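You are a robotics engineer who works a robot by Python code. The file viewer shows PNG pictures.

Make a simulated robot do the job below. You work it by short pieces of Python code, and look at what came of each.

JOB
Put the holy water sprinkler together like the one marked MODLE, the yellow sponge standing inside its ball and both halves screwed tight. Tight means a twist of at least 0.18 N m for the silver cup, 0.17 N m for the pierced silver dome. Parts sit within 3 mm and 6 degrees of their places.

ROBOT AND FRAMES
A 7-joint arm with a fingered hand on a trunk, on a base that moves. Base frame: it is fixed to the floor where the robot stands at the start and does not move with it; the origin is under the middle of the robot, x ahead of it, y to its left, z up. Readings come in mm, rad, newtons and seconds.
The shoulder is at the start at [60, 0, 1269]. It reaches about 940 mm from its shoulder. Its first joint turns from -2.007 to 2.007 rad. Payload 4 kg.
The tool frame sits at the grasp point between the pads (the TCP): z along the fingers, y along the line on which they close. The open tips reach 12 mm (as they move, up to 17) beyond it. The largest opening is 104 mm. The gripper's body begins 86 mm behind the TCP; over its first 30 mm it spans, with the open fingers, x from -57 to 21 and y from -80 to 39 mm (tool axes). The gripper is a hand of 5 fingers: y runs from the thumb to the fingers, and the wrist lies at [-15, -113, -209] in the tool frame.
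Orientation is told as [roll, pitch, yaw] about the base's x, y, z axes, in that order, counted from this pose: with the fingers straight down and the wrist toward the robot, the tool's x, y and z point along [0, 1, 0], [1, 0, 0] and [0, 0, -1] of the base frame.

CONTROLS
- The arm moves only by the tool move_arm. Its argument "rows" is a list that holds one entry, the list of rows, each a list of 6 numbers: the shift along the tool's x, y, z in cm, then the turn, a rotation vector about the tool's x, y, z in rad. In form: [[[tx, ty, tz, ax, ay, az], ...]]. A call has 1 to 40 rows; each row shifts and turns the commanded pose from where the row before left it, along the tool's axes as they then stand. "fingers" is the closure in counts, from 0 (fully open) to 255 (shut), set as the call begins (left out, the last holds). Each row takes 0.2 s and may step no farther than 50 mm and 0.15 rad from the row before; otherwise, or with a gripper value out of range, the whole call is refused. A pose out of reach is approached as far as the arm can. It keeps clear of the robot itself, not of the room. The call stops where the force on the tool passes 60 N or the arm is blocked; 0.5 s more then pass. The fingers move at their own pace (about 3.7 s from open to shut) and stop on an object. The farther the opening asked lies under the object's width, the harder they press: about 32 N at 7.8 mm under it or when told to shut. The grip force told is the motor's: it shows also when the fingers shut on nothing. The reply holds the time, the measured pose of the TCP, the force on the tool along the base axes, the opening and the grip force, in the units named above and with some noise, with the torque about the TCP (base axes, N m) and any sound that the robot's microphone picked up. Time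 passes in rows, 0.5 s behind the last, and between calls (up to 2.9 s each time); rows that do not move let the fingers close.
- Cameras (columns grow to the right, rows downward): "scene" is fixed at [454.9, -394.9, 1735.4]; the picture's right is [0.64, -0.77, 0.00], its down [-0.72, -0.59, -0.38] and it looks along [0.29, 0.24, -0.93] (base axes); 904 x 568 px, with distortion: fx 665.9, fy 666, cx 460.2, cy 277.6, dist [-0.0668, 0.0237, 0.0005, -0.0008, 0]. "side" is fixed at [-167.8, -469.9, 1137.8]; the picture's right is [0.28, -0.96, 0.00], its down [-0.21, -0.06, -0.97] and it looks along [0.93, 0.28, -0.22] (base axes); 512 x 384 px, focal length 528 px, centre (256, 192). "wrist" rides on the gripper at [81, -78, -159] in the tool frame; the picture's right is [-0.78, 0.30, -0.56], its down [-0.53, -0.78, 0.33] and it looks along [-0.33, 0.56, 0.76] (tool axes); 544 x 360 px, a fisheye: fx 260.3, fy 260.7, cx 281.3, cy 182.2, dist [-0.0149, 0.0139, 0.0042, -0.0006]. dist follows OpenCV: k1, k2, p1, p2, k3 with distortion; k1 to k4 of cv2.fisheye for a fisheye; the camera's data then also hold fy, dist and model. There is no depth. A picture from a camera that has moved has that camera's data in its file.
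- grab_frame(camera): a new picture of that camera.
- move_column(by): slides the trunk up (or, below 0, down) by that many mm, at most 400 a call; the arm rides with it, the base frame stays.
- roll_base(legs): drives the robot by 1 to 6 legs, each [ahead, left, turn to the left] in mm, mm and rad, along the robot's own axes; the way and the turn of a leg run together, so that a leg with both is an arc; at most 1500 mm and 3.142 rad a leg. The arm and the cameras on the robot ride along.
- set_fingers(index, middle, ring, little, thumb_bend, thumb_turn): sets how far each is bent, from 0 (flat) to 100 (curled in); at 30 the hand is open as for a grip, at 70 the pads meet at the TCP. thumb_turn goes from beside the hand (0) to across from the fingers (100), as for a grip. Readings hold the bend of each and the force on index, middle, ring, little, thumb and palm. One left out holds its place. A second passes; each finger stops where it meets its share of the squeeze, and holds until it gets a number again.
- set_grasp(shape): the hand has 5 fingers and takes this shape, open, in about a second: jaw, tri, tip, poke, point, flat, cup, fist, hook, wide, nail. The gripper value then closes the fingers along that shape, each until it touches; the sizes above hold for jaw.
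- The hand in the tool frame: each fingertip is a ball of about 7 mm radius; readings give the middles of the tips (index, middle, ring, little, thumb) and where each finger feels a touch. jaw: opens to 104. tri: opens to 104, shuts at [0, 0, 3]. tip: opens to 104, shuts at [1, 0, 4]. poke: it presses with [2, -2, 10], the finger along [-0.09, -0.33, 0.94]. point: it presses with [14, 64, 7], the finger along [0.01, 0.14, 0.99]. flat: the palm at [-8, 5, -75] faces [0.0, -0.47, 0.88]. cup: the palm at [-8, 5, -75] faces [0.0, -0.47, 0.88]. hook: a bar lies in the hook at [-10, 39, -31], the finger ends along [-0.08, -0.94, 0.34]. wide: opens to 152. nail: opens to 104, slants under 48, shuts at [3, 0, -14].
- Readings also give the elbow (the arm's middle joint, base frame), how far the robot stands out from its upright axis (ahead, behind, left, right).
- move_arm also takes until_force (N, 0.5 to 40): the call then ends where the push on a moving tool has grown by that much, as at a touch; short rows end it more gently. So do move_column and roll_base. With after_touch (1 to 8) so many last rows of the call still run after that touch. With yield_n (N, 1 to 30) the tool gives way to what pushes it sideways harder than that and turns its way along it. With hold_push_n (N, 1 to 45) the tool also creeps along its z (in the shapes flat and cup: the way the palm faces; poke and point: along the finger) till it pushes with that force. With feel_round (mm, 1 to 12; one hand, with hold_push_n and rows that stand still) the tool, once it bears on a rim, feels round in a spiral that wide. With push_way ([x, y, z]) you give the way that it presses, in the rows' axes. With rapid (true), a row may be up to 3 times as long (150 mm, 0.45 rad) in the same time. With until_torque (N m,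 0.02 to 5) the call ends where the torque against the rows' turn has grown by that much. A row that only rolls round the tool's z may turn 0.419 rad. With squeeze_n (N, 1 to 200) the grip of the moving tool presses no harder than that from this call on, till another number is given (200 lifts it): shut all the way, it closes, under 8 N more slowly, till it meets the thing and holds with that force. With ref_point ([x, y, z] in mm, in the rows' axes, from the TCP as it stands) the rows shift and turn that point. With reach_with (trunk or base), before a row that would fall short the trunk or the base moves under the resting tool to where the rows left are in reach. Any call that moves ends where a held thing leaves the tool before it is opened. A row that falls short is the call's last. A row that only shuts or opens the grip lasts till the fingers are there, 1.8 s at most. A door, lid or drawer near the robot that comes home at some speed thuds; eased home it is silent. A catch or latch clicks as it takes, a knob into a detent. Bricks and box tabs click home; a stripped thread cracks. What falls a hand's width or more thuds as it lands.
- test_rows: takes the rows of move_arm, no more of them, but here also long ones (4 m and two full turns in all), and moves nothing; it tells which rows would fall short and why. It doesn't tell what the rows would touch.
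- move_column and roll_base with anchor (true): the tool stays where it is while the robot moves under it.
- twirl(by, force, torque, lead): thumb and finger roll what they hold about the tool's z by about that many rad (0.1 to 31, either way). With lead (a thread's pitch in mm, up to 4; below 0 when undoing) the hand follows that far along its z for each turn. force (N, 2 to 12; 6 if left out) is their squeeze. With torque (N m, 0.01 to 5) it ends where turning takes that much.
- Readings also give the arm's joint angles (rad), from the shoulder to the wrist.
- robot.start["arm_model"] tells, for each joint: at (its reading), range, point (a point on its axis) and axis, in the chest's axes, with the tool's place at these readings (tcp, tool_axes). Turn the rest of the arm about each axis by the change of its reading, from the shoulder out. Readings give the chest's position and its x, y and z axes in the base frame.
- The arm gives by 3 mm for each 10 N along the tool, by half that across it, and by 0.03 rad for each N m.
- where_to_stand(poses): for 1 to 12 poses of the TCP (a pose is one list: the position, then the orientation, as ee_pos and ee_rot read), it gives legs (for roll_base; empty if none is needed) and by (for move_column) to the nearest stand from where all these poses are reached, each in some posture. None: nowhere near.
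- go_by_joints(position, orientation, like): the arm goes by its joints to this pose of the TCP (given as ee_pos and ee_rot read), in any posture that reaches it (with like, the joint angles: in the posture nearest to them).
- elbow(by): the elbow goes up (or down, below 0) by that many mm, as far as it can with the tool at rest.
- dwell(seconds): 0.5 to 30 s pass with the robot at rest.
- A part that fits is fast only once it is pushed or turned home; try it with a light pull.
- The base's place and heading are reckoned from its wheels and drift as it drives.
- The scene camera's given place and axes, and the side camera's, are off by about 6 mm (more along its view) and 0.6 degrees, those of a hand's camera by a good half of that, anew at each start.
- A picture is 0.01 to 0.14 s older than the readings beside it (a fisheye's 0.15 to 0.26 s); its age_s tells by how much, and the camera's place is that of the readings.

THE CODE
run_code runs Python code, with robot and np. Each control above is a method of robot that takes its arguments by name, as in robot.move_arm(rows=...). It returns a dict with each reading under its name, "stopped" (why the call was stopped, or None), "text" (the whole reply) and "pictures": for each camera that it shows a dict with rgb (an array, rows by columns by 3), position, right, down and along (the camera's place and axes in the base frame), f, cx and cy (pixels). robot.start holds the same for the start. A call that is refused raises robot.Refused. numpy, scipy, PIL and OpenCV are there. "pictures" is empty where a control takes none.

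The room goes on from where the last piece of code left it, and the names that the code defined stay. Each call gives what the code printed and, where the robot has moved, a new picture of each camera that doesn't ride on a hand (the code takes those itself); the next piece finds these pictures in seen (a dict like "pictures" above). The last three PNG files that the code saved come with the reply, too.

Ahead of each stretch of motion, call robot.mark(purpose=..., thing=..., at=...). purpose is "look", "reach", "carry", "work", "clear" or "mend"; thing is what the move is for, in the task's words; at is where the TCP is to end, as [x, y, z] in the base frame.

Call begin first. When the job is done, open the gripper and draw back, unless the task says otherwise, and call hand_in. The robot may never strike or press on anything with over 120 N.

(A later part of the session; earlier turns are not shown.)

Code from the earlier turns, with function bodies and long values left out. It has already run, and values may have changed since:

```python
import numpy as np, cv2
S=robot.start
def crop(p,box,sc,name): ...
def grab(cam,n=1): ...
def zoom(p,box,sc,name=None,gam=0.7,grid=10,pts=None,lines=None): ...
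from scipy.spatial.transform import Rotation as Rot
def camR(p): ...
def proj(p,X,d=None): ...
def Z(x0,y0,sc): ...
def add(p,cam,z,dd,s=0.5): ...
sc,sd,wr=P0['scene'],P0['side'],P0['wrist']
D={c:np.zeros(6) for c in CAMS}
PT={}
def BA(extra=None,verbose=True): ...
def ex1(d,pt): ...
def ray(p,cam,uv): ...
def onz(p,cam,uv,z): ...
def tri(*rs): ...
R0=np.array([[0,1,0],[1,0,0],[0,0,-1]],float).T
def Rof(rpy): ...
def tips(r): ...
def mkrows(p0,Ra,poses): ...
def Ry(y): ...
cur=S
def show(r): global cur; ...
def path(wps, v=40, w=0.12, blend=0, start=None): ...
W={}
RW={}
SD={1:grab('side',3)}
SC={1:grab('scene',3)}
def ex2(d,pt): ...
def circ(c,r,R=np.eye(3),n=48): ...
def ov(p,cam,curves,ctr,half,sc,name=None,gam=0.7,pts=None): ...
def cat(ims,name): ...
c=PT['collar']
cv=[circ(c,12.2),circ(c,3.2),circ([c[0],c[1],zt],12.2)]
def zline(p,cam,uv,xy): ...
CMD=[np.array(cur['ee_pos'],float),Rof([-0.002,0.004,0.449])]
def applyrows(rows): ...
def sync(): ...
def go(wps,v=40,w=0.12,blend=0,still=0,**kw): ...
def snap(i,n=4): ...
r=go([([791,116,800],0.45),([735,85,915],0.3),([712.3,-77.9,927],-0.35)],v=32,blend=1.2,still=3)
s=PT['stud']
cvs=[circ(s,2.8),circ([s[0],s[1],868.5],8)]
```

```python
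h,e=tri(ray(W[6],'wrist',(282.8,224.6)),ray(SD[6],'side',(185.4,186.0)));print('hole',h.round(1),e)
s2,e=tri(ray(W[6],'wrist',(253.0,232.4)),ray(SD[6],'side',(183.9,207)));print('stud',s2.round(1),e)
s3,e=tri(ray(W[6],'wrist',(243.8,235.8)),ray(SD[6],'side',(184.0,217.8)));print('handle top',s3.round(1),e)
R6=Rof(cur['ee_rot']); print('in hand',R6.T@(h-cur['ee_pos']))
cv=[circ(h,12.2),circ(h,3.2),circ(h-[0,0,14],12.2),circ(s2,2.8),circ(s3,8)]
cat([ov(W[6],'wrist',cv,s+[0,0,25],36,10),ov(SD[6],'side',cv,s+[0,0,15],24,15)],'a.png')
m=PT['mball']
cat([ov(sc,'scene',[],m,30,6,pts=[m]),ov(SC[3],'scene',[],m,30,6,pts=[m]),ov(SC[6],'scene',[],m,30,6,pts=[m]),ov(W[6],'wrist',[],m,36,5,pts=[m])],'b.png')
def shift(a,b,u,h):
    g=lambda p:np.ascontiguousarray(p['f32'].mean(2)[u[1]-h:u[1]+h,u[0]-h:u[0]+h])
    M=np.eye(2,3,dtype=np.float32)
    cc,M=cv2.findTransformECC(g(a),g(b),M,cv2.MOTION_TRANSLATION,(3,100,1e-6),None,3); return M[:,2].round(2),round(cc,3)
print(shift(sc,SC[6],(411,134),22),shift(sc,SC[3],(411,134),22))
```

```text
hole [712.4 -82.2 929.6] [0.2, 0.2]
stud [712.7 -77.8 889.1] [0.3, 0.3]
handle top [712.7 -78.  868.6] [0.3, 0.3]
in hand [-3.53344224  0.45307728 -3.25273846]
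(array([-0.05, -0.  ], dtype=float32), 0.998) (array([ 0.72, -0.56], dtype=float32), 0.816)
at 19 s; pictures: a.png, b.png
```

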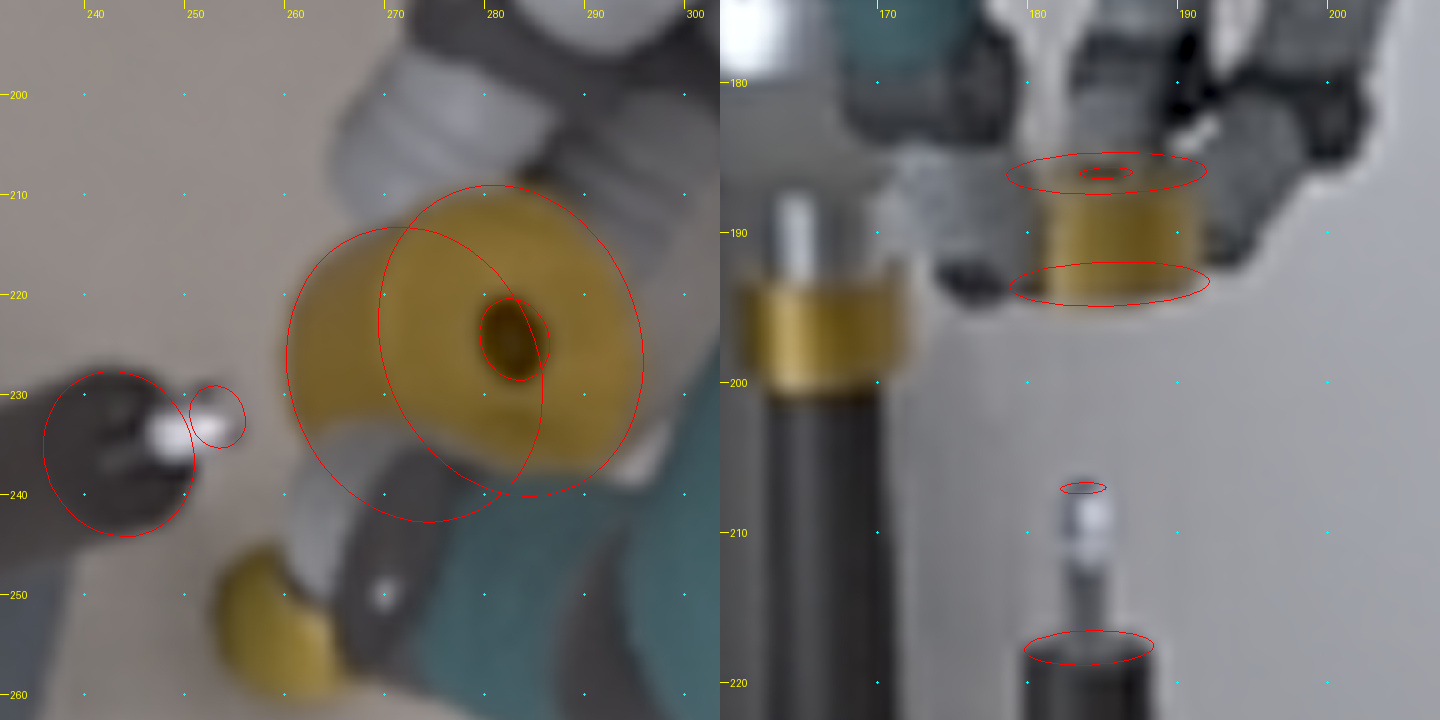

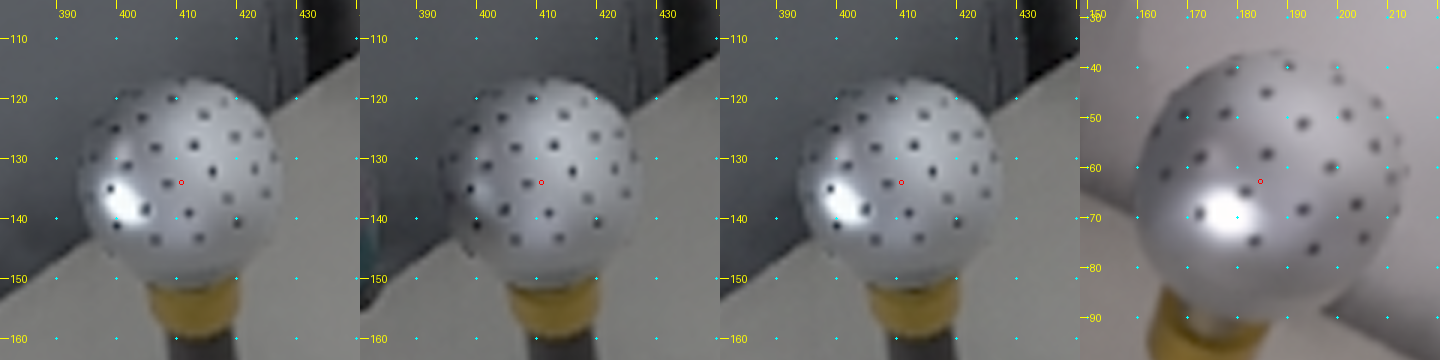

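```python
AX=np.array([712.7,-77.9]); hin=R6.T@(h-cur['ee_pos'])
tgt=CMD[0]+np.r_[AX-h[:2],903.5-cur['ee_pos'][2]]
r=go([(tgt,-0.35)],v=10,still=3)
snap(7,3)
hh=cur['ee_pos']+Rof(cur['ee_rot'])@hin; print(hh)
cv=[circ(hh,12.2),circ(hh,3.2),circ(hh-[0,0,14],12.2),circ(s2,2.8),circ(s3,8)]
cat([ov(W[7],'wrist',cv,s+[0,0,10],36,10),ov(SD[7],'side',cv,s+[0,0,5],24,15)],'a.png')
```

```text
stopped : None | time : 20.7 | ee_pos : [713.3, -74.3, 904.7] | ee_rot : [0.005, 0.003, -0.35] | force : [0.8, 0.0, -0.7] | moment : [-0.02, 0.0, 0.01] | opening : 15.6 | grip_force : 15.9 | finger forces : [6.3, 7.9, 0.0, 0.0, 14.1, 0.0] | fingertips : [[9.6, 11.7, 3.4], [-8.1, 16.2, 3.1], [-25.4, -4.4, -65.6], [-37.1, -5.3, -71.5], [0.2, -16.3, 2.7]] | joint angles : [-0.232, 0.846, -0.538, 1.356, 0.506, 0.419, -0.068] | {'mean force': [0.02, -0.42, -0.66], 'touch': [[7.1, 7.4, 4.8], [-7.3, 11.3, 3.0], None, None, [-1.0, -10.6, 3.1]], "joints allow a turn about the tool's z of": [1.745, -1.92]}

cmd [712.6 -73.6 904.1]
[712.51755199 -77.79314169 907.93365687]
at 21 s; pictures: scene, side, a.png
```

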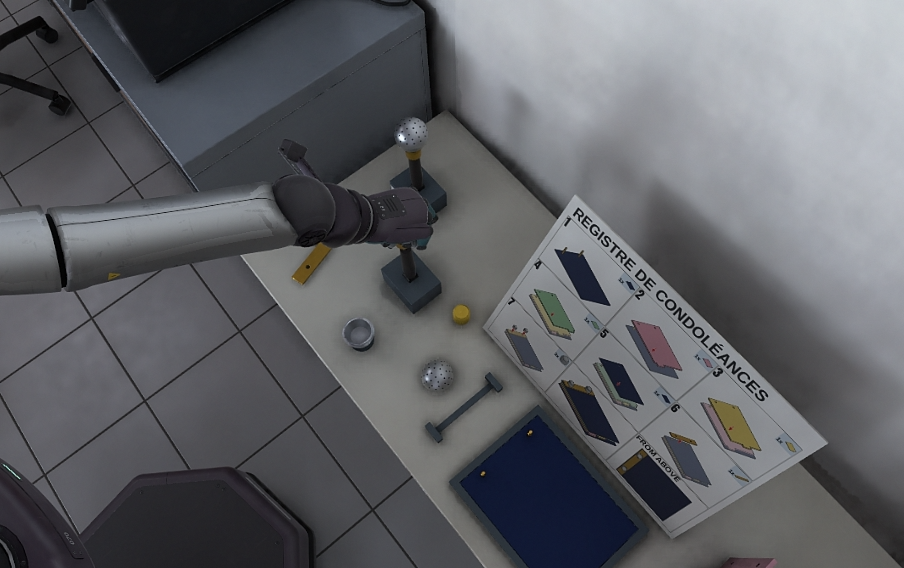

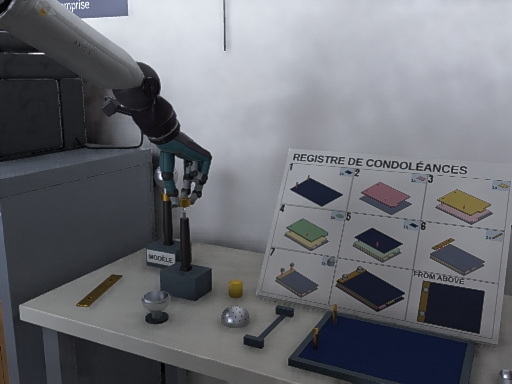

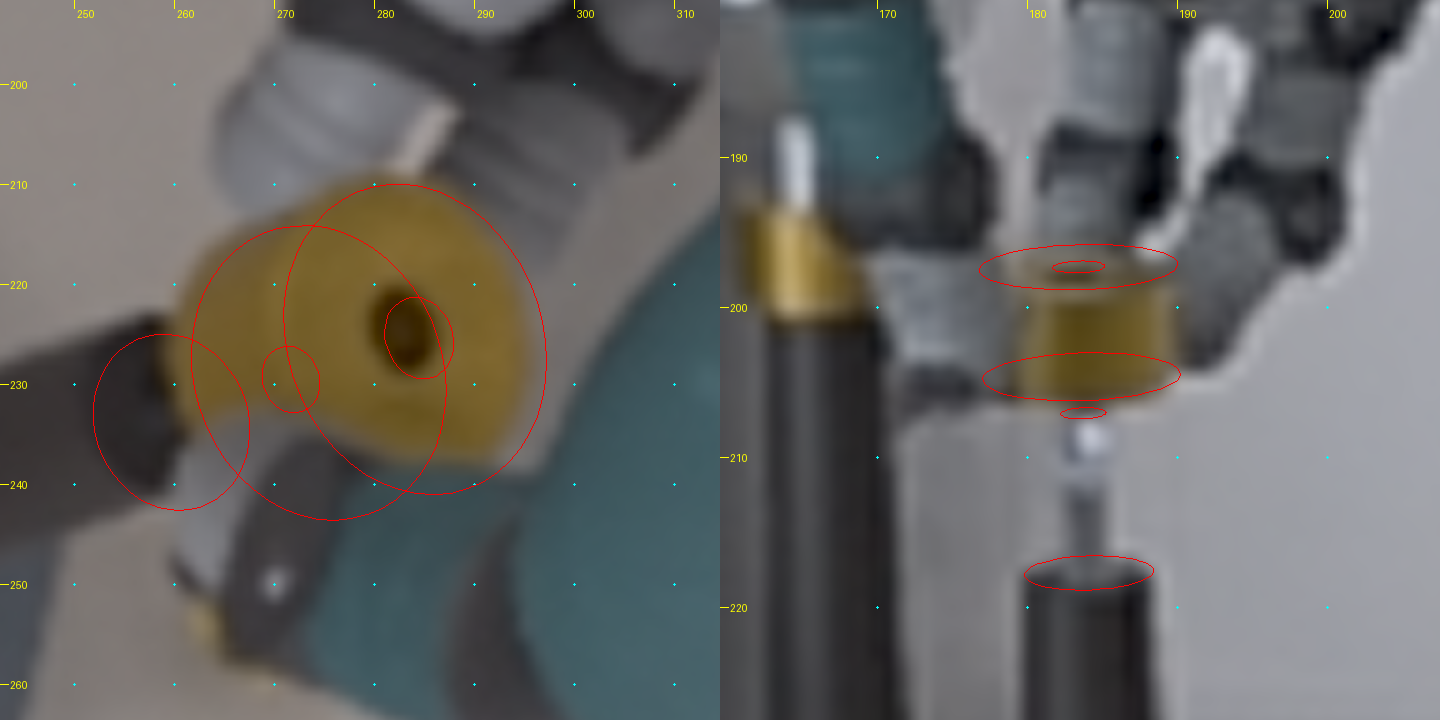

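```python
Rs0=Rof(S['ee_rot']); MOUNT_t=Rs0.T@(wr['position']-S['ee_pos']); MOUNT_R=Rs0.T@camR(wr)
def tcp_of(p):
    R=camR(p)@MOUNT_R.T; return p['position']-R@MOUNT_t,R
def rpy(R): return Rot.from_matrix(R@R0.T).as_euler('xyz')
print(MOUNT_t)
for i in W:
    t,R=tcp_of(W[i]); print(i,t.round(1),rpy(R).round(4),RW[i]['ee_pos'],RW[i]['ee_rot'])
for k in range(3): print(robot.grab_frame(camera='wrist')['pictures']['wrist']['position'])
h7,e=tri(ray(W[7],'wrist',(282.8,224.6)),ray(SD[7],'side',(183.3,197.9)));print('hole',h7.round(1),e)
t6,Rr6=tcp_of(W[6]); t7,Rr7=tcp_of(W[7]); print(t7+Rr7@Rr6.T@(h-t6))
# static features: how far the pose data is off in this picture
for k in ['bh1','bh2','po1','po2','mbf','stl']:
    a=proj(W[6],PT[k],D['wrist'])[0]; b=proj(W[7],PT[k],D['wrist'])[0]
    g=lambda p,u:cv2.getRectSubPix(p['f32'].mean(2),(17,17),(float(u[0]),float(u[1])))
    try:
        cc,M=cv2.findTransformECC(g(W[6],a),g(W[7],b),np.eye(2,3,dtype=np.float32),cv2.MOTION_TRANSLATION,(3,100,1e-6),None,1); print(k,M[:,2].round(2),round(cc,3))
    except Exception as ex: print(k,'fail')
```

```text
[  81.24111284  -76.91784659 -158.92780267]
1 [ 600.4  -64.4 1036.1] [-0.0004  0.003   0.2711] [600.2, -63.5, 1036.1] [0.0, 0.002, 0.27]
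2 [ 789.4  110.7 1011.4] [-0.0009 -0.0006  0.4468] [789.5, 111.8, 1011.5] [0.0, -0.004, 0.449]
3 [789.9 110.6 796.3] [-0.0014 -0.0011  0.4482] [789.7, 111.4, 796.5] [-0.002, -0.004, 0.449]
4 [792.4 115.4 732.5] [-0.0009 -0.0016  0.4463] [792.4, 115.4, 735.2] [-0.002, -0.004, 0.449]
5 [792.8 118.6 731.4] [-0.0034  0.0083  0.4469] [794.2, 119.3, 731.0] [-0.004, 0.005, 0.447]
6 [711.9 -80.1 926.8] [ 0.0011  0.0058 -0.35  ] [713.2, -78.7, 926.4] [0.004, 0.004, -0.35]
7 [712.4 -74.3 905.3] [ 0.0011  0.0063 -0.3491] [713.3, -74.3, 904.7] [0.005, 0.003, -0.35]
[ 668.8   27.9 1064.8]
[ 668.8   27.9 1064.8]
[ 668.8   27.9 1064.8]
hole [713.3 -77.1 906.6] [0.0, 0.0]
[712.95099135 -76.32873146 908.10340982]
bh1 [-1.33 -0.9 ] 0.908
bh2 [-1.06 -0.63] 0.942
po1 [-0.71 -0.07] 0.922
po2 [ 0.02 -0.12] 0.959
mbf [-0.97 -1.29] 0.881
stl [-0.63 -1.64] 0.986
at 21 s; pictures: none, as the robot has not moved
```

```python
r=go([(CMD[0]+[0,-0.3,-3],-0.35),(CMD[0]+[0,-0.3,-27],-0.35)],v=2.0,until_force=4)
print(r['text'])
snap(8,3)
cv=[circ(s2,2.8),circ(s3,8)]
cat([ov(W[8],'wrist',cv,s,36,10),ov(SD[8],'side',cv,s,24,15)],'a.png')
```

```text
stopped : stopped in row 11: the force on the tool changed by as much as was asked; the commanded pose now lies on the row's line, as far along as the tool got | time : 23.4 | ee_pos : [711.7, -75.8, 891.2] | ee_rot : [0.003, 0.003, -0.35] | force : [0.3, 1.4, -1.1] | moment : [0.0, 0.0, 0.0] | opening : 16.1 | grip_force : 16.1 | finger forces : [6.3, 8.4, 0.1, 0.0, 14.7, 0.0] | fingertips : [[9.6, 11.7, 3.4], [-9.5, 15.1, 3.4], [-25.4, -4.4, -65.6], [-37.1, -5.3, -71.5], [0.2, -16.3, 2.7]] | joint angles : [-0.222, 0.866, -0.518, 1.361, 0.511, 0.389, -0.073] | {'touch': [[7.2, 8.3, 3.5], [-8.0, 11.0, 2.8], None, None, [-0.2, -11.7, 2.8]], "joints allow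 a turn about the tool's z of": [1.745, -1.92], 'stopped in row 11': "the force on the tool changed by as much as was asked; the commanded pose now lies on the row's line, as far along as the tool got"}

cmd [711.7 -75.8 891.2]
time: 23.4
ee_pos: [711.7, -75.8, 891.2]
ee_rot: [0.003, 0.003, -0.35]
force: [0.3, 1.4, -1.1]
moment: [0.0, 0.0, 0.0]
opening: 16.1
grip_force: 16.1
shape: tri
bend: [67.0, 64.0, 100.0, 100.0, 63.0, 100.0]
finger forces: [6.3, 8.4, 0.1, 0.0, 14.7, 0.0]
fingertips: [[9.6, 11.7, 3.4], [-9.5, 15.1, 3.4], [-25.4, -4.4, -65.6], [-37.1, -5.3, -71.5], [0.2, -16.3, 2.7]]
touch: [[7.2, 8.3, 3.5], [-8.0, 11.0, 2.8], -, -, [-0.2, -11.7, 2.8]]
joint angles: [-0.222, 0.866, -0.518, 1.361, 0.511, 0.389, -0.073]
elbow: [320.3, 61.0, 1283.4]
joints allow a turn about the tool's z of: [1.745, -1.92]
trunk travel left (down, up): [-634.0, 356.0]
robot x, y, heading: [-0.7, -2.1, 0.001]
stands out: [764.0, 276.0, 276.0, 276.0]
chest position: [2.5, -0.0, 1053.1]
chest axes: [[1.0, 0.0, -0.002], [0.0, 1.0, -0.0007], [0.002, 0.0007, 1.0]]
stopped in row 11: the force on the tool changed by as much as was asked; the commanded pose now lies on the row's line, as far along as the tool got
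at 23 s; pictures: scene, side, a.png
```

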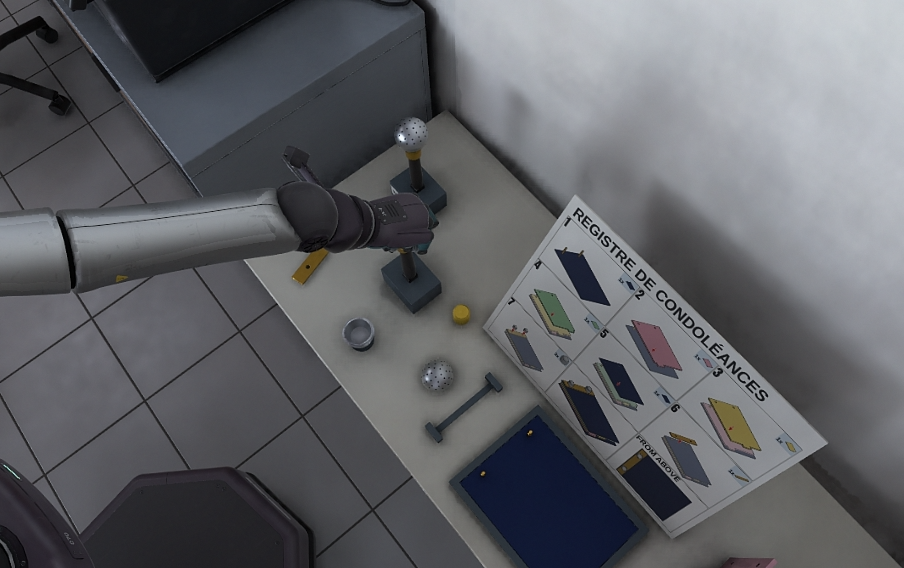

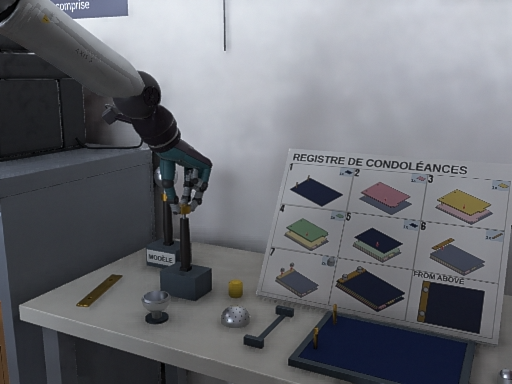

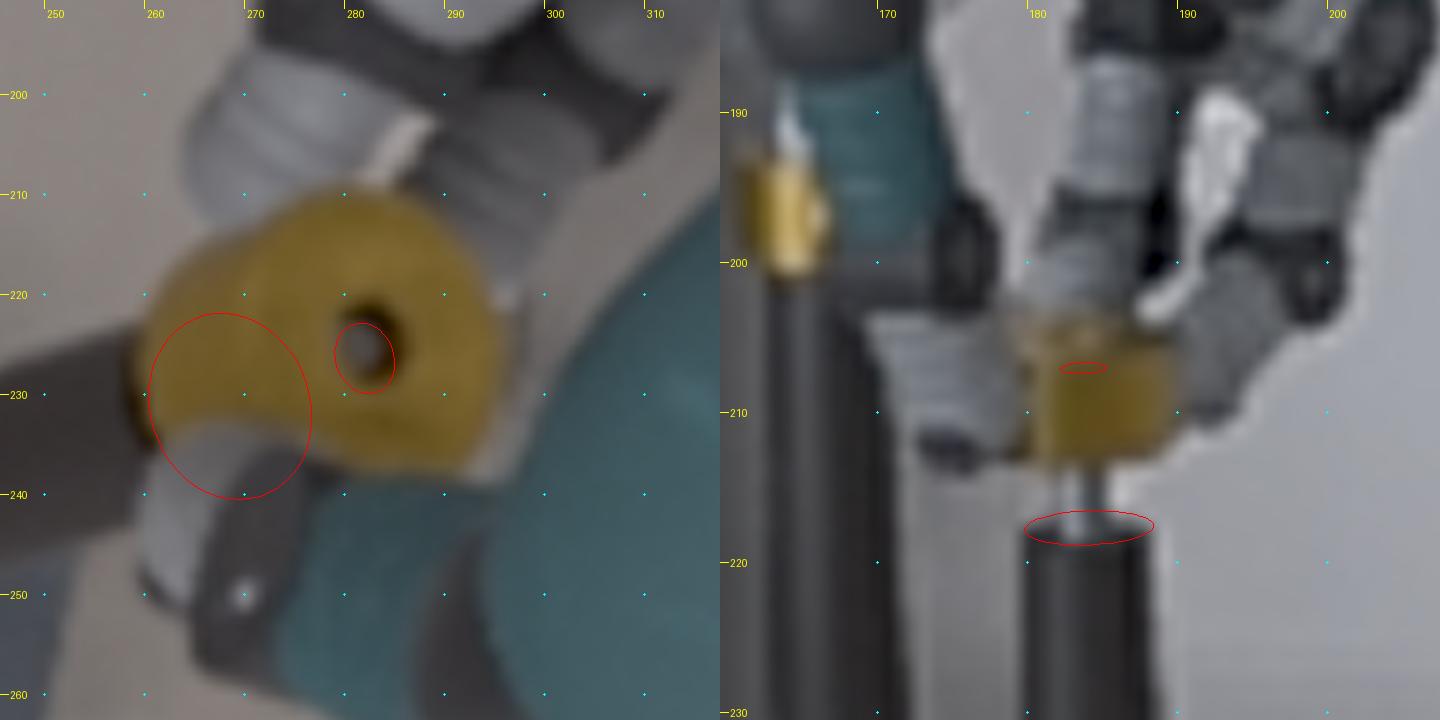

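```python
r=go([(CMD[0]+[0.2,0.7,-2],CMD[1]),(CMD[0]+[0.2,0.7,-15],CMD[1])],v=2.0,until_force=6)
snap(9,3)
cat([ov(W[9],'wrist',cv,s,36,10),ov(SD[9],'side',cv,s,24,15)],'a.png')
```

```text
stopped : None | time : 25.9 | ee_pos : [713.1, -76.1, 879.6] | ee_rot : [0.004, 0.0, -0.347] | force : [0.0, -1.3, 4.6] | moment : [-0.01, 0.03, 0.02] | opening : 16.2 | grip_force : 16.0 | finger forces : [6.8, 8.8, 0.0, 0.1, 15.2, 0.1] | fingertips : [[9.4, 11.6, 3.6], [-9.5, 15.1, 3.4], [-25.4, -4.4, -65.6], [-37.1, -5.3, -71.5], [0.3, -16.0, 2.6]] | joint angles : [-0.213, 0.885, -0.503, 1.365, 0.517, 0.361, -0.079] | {'touch': [[6.1, 8.4, 3.7], [-7.8, 10.8, 3.0], None, None, [0.1, -10.6, 2.8]], "joints allow a turn about the tool's z of": [1.745, -1.92]}

cmd [711.9 -75.1 876.2]
at 26 s; pictures: scene, side, a.png
```

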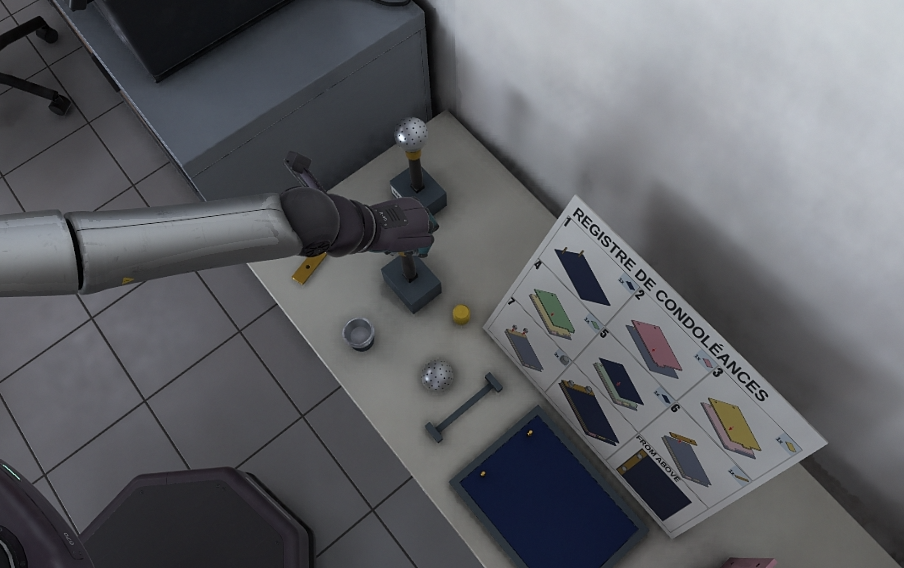

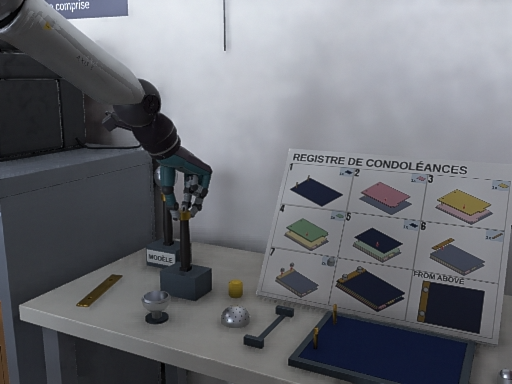

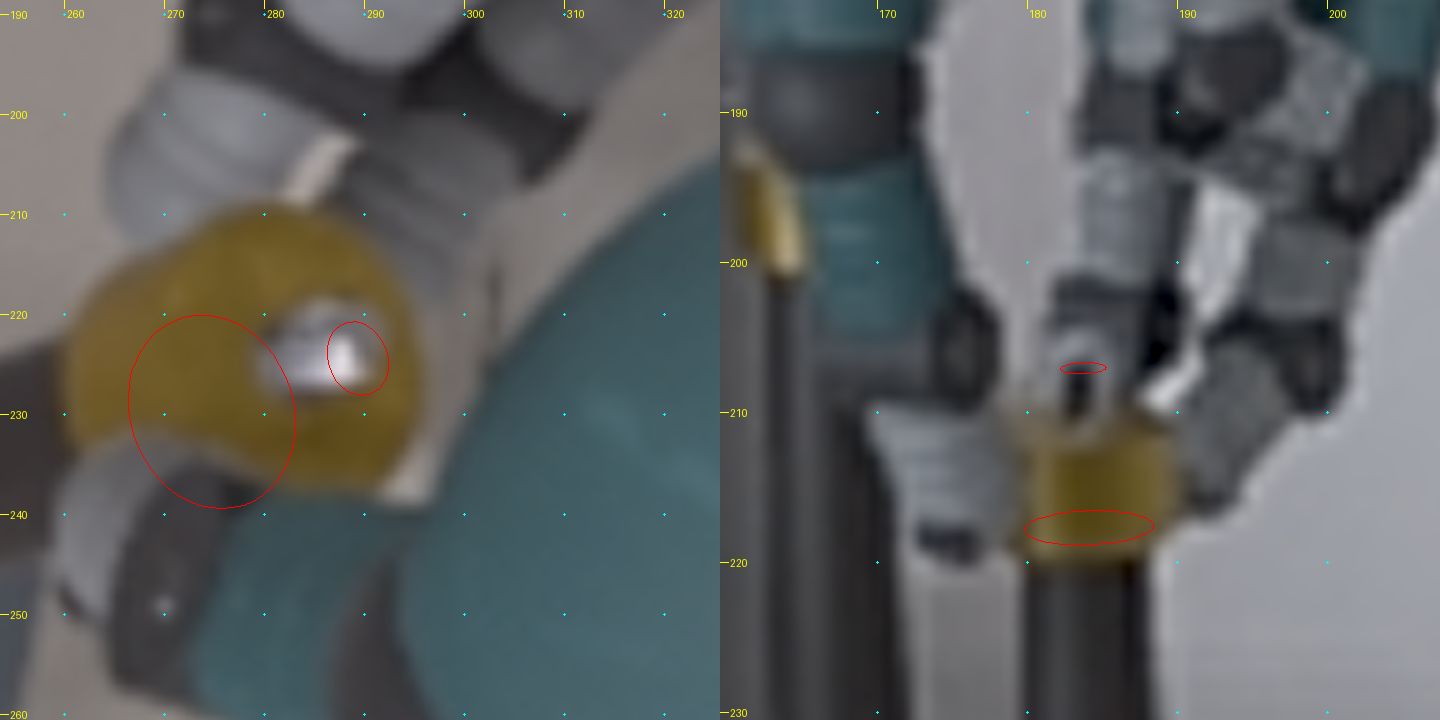

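```python
def sph(p,cam,c,r):
    d=D[cam]; o=p['position']+camR(p)@d[:3]; v=np.array(c)-o; L=np.linalg.norm(v); v/=L
    a=np.cross(v,[0,0,1]);a/=np.linalg.norm(a); b=np.cross(v,a)
    return circ(np.array(c)-v*r*r/L,r*np.sqrt(1-r*r/L/L),np.c_[a,b,v])
def cupc(p,cam,c,R=np.eye(3),rl=22.5,hl=4,ri=19.5):
    c=np.array(c,float); u=R[:,2]
    S_=sph(p,cam,c,25); S_=S_[(S_-c)@u<0]
    return [circ(c,25,R),circ(c+hl*u,ri,R),circ(c-36*u,7.8,R)]+[np.array([a,a+.1]) for a in S_]
cc=np.array([591.5,-75.6,760])
cat([ov(W[6],'wrist',cupc(W[6],'wrist',cc),cc-[0,0,8],26,9),ov(sd,'side',cupc(sd,'side',cc),cc-[0,0,15],21,11),ov(sc,'scene',cupc(sc,'scene',cc),cc-[0,0,8],21,11)],'a.png')
cat([ov(W[6],'wrist',[],cc-[0,0,8],26,9),ov(sd,'side',[],cc-[0,0,15],21,11),ov(sc,'scene',[],cc-[0,0,8],21,11)],'b.png')
cat([ov(W[1],'wrist',cupc(W[1],'wrist',cc),cc-[0,0,8],21,11),ov(W[1],'wrist',[],cc-[0,0,8],21,11),ov(wr,'wrist',cupc(wr,'wrist',cc),cc-[0,0,8],21,11)],'c.png')
```

```text
at 26 s; pictures: a.png, b.png, c.png
```

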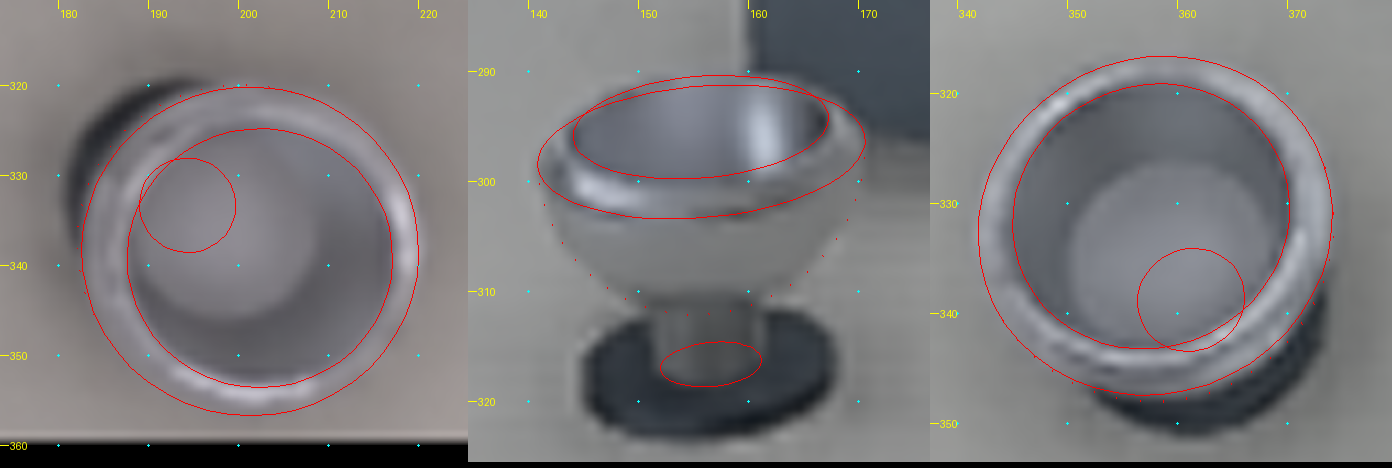

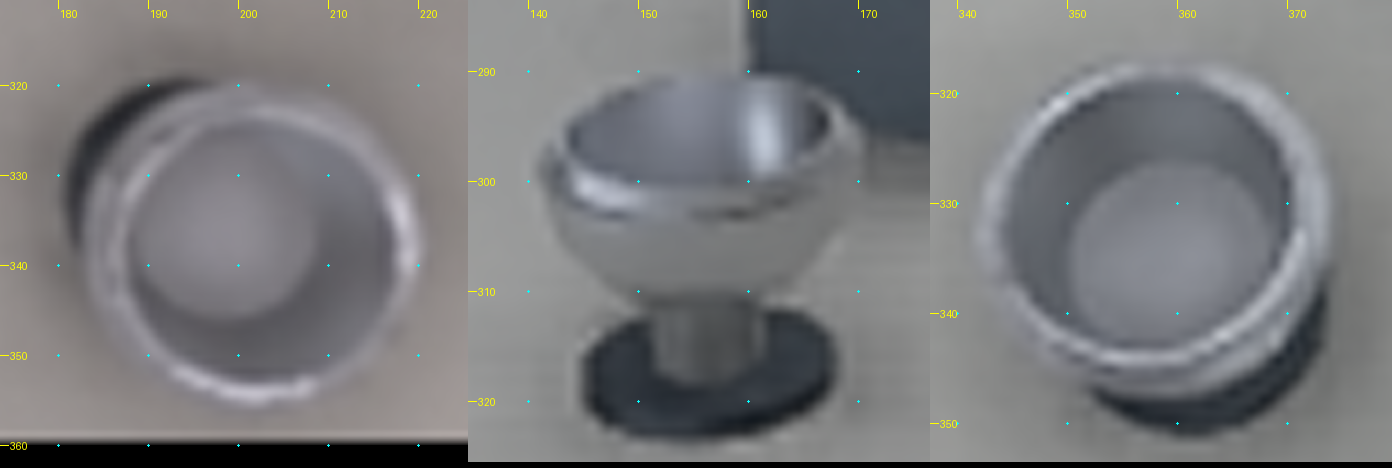

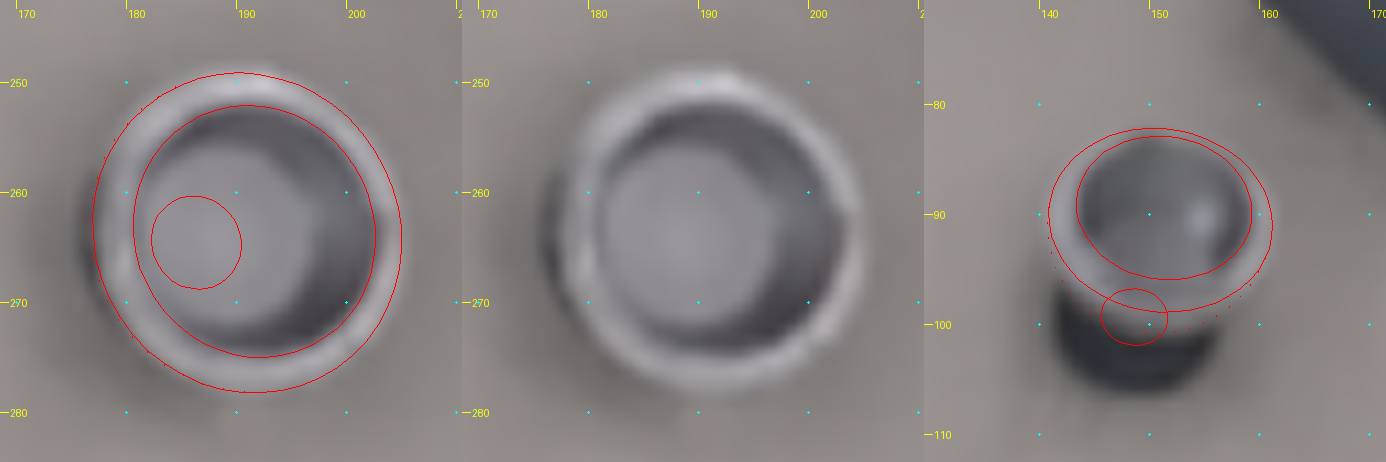

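```python
def go(wps,v=40,w=0.12,blend=0,still=0,pre=0,**kw):
    rows=[[0]*6]*pre+(path(wps,v,w,blend,start=tuple(CMD)) if wps else [])+[[0]*6]*still
    r=show(robot.move_arm(rows=[rows],**kw)); applyrows(rows)
    if r['stopped'] or 'hold_push_n' in kw or 'yield_n' in kw: sync()
    print('cmd',CMD[0].round(1))
    return r
robot.mark(purpose='clear',thing='brass collar',at=[712,-76,915])
r=go([],still=1,fingers=185)
robot.mark(purpose='reach',thing='silver cup',at=[591.5,-75.6,759])
r=go([([712,-76,922],-0.35),([620,-76,915],0.3),([591.5,-75.6,830],0.7),([591.5,-75.6,795],0.7)],v=24,blend=0.8,still=3,fingers=78)
snap(10,3)
cat([ov(W[10],'wrist',cupc(W[10],'wrist',cc),cc,60,7,pts=tips(cur)),ov(SD[10],'side',[circ(s2,2.8),circ(s3,8)],s,24,12)],'a.png')
```

```text
stopped : None | time : 27.7 | ee_pos : [713.2, -76.1, 879.8] | ee_rot : [0.004, 0.003, -0.347] | force : [1.3, 1.2, -0.4] | moment : [0.0, 0.0, 0.01] | opening : 30.1 | grip_force : 0.1 | finger forces : [0.0, 0.0, 0.0, 0.1, 0.0, 0.0] | fingertips : [[8.3, 20.9, 4.0], [-8.5, 22.1, 3.5], [-24.9, -6.0, -57.3], [-37.2, -6.5, -64.0], [0.5, -22.9, 2.5]] | joint angles : [-0.215, 0.883, -0.504, 1.363, 0.515, 0.367, -0.077] | {'mean force': [0.09, -0.05, 0.17], "joints allow a turn about the tool's z of": [1.745, -1.92]}

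cmd [711.9 -75.1 876.2]
stopped : None | time : 32.1 | ee_pos : [592.6, -74.4, 796.2] | ee_rot : [-0.004, 0.004, 0.706] | force : [0.1, -0.4, -0.1] | moment : [0.03, -0.04, 0.0] | opening : 71.2 | grip_force : 0.1 | finger forces : [0.0, 0.1, 0.0, 0.1, 0.0, 0.0] | fingertips : [[8.7, 43.6, 3.6], [-9.3, 43.4, 3.9], [-24.9, -6.9, -56.0], [-36.8, -8.4, -62.1], [-0.1, -44.5, 3.0]] | joint angles : [0.658, 0.922, 0.45, 1.614, 0.565, 0.417, -1.625] | {'mean force': [-0.02, 0.04, -0.01], "joints allow a turn about the tool's z of": [6.283, -2.443]}

cmd [591.5 -75.6 795. ]
at 32 s; pictures: scene, side, a.png
```

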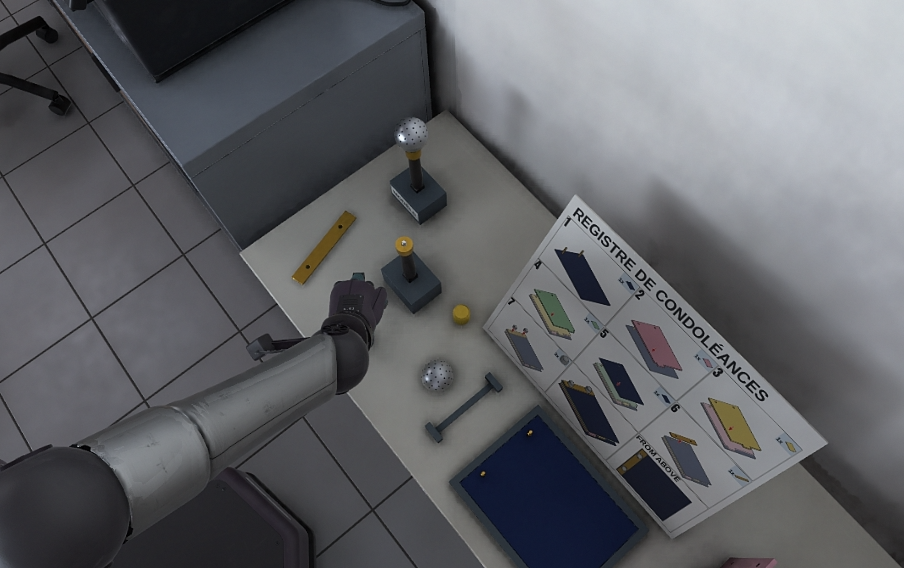

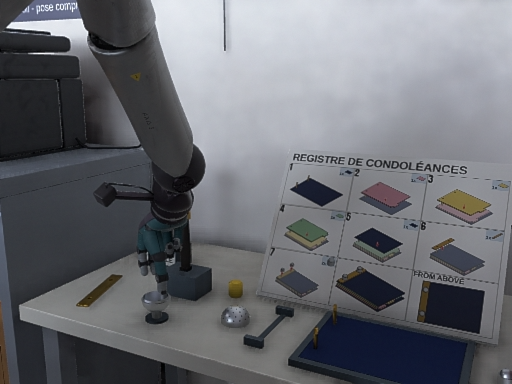

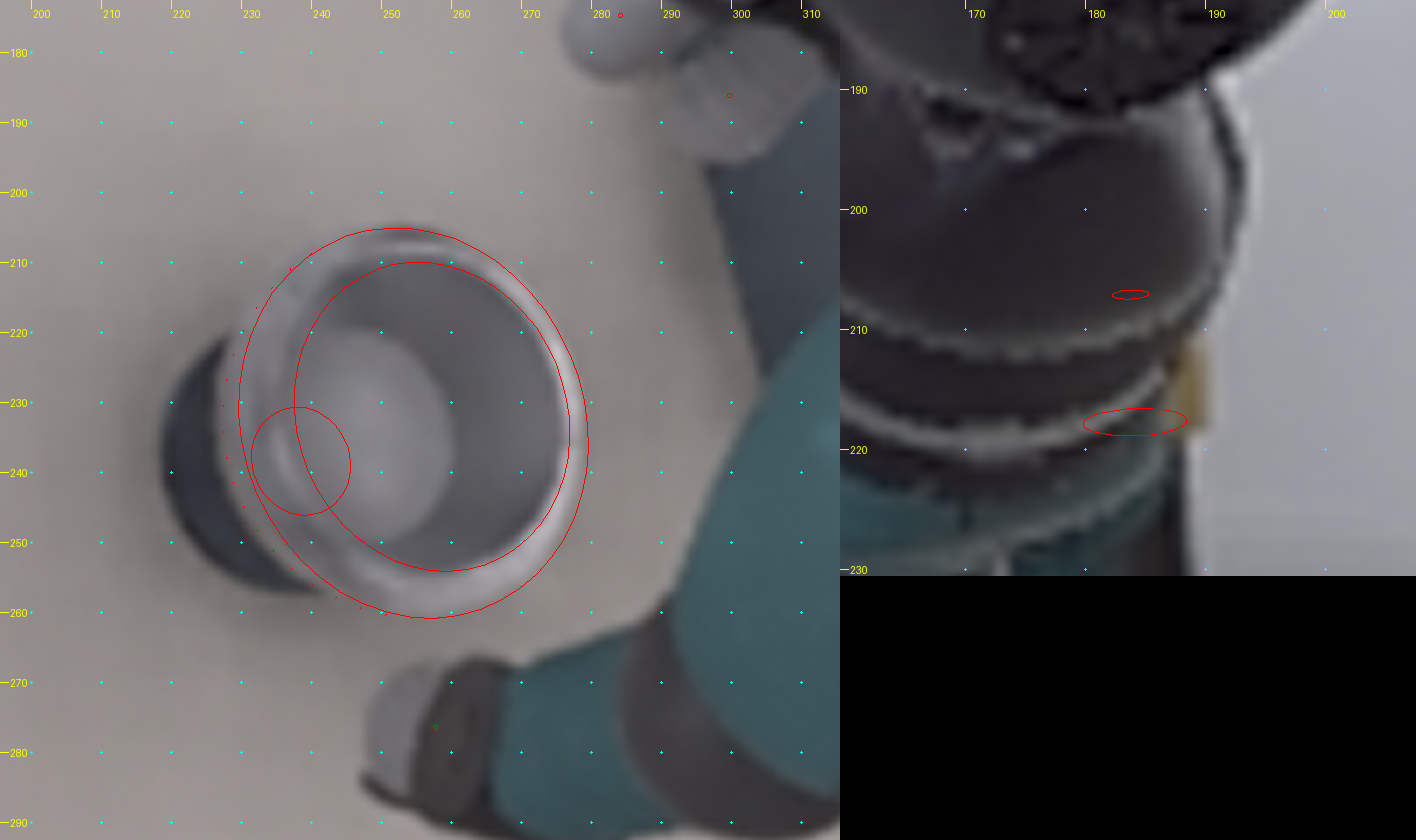

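```python
print(tcp_of(W[10])[0])
r=go([([590.2,-76.0,759.5],0.7)],v=12,still=3)
snap(11,3)
cat([ov(W[11],'wrist',cupc(W[11],'wrist',cc),cc,60,7,pts=tips(cur)),ov(SD[11],'side',cupc(sd,'side',cc),cc,24,12,pts=tips(cur))],'a.png')
```

```text
[592.10121404 -76.24411795 795.28815414]
stopped : None | time : 33.7 | ee_pos : [591.1, -74.7, 759.1] | ee_rot : [-0.004, 0.004, 0.706] | force : [0.4, -0.2, -0.3] | moment : [-0.02, -0.01, 0.03] | opening : 71.2 | grip_force : 0.1 | finger forces : [0.1, 0.1, 0.0, 0.1, 0.0, 0.0] | fingertips : [[8.7, 43.6, 3.6], [-9.3, 43.4, 3.9], [-24.9, -6.9, -56.0], [-36.8, -8.4, -62.1], [-0.1, -44.5, 3.0]] | joint angles : [0.677, 1.012, 0.475, 1.6, 0.557, 0.358, -1.676] | {'mean force': [0.01, -0.25, 0.47], "joints allow a turn about the tool's z of": [6.283, -2.443]}

cmd [590.2 -76.  759.5]
at 34 s; pictures: scene, side, a.png
```

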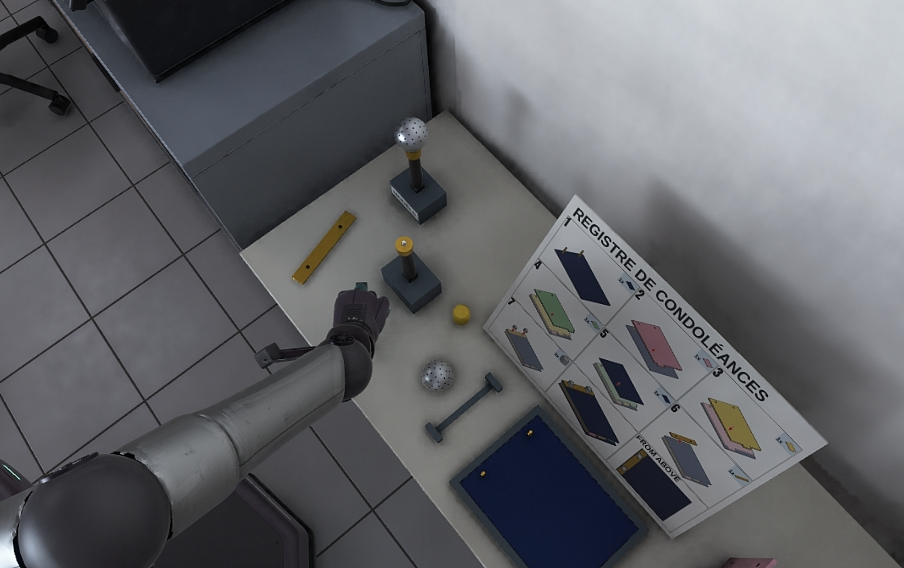

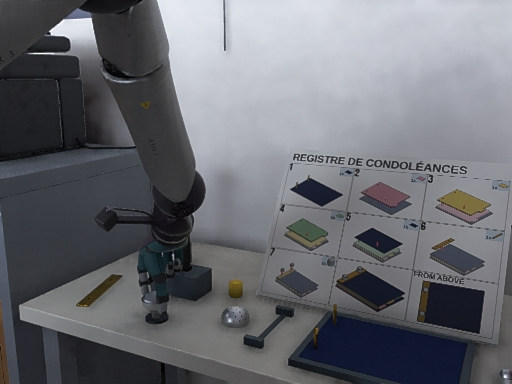

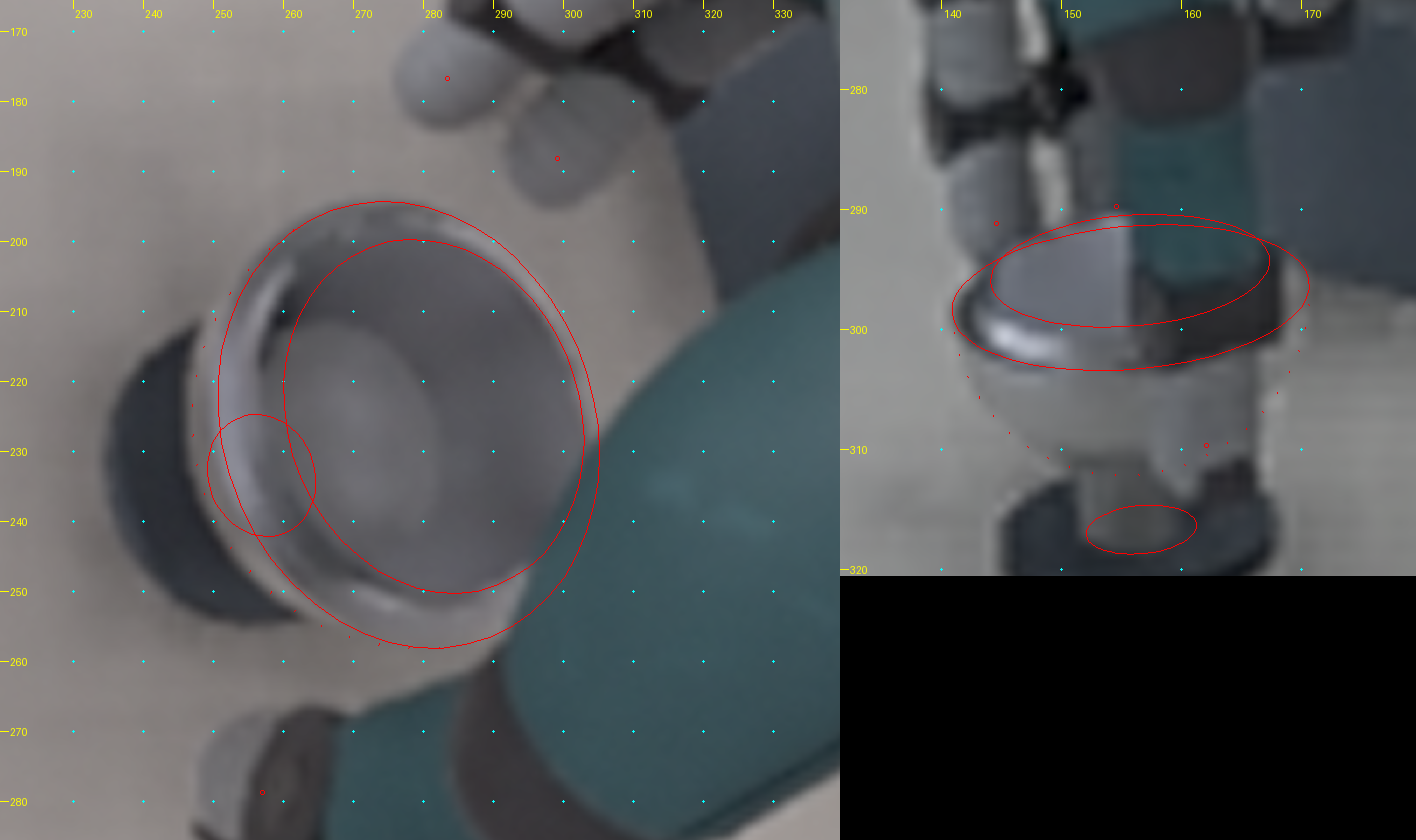

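```python
r=go([],still=3,fingers=255,squeeze_n=7)
snap(12,3)
cat([ov(W[12],'wrist',cupc(W[12],'wrist',cc),cc,60,7,pts=tips(cur)),ov(SD[12],'side',cupc(sd,'side',cc),cc,24,12,pts=tips(cur))],'a.png')
```

```text
stopped : None | time : 36.0 | ee_pos : [591.2, -74.9, 758.7] | ee_rot : [-0.004, 0.004, 0.706] | force : [-0.7, 0.6, 0.3] | moment : [0.05, 0.03, 0.0] | opening : 41.1 | grip_force : 7.1 | finger forces : [3.4, 2.7, 0.1, 0.0, 5.9, 0.1] | fingertips : [[8.6, 25.5, 4.0], [-9.1, 26.6, 3.9], [-25.2, -7.2, -62.3], [-36.1, -7.6, -68.1], [0.2, -29.7, 3.3]] | joint angles : [0.677, 1.014, 0.475, 1.599, 0.557, 0.36, -1.676] | {'mean force': [0.1, 0.21, 0.03], 'touch': [[6.6, 20.9, 3.5], [-7.1, 21.7, 1.7], None, None, [-1.1, -25.3, 1.9]], "joints allow a turn about the tool's z of": [6.283, -2.443]}

cmd [590.2 -76.  759.5]
at 36 s; pictures: scene, side, a.png
```

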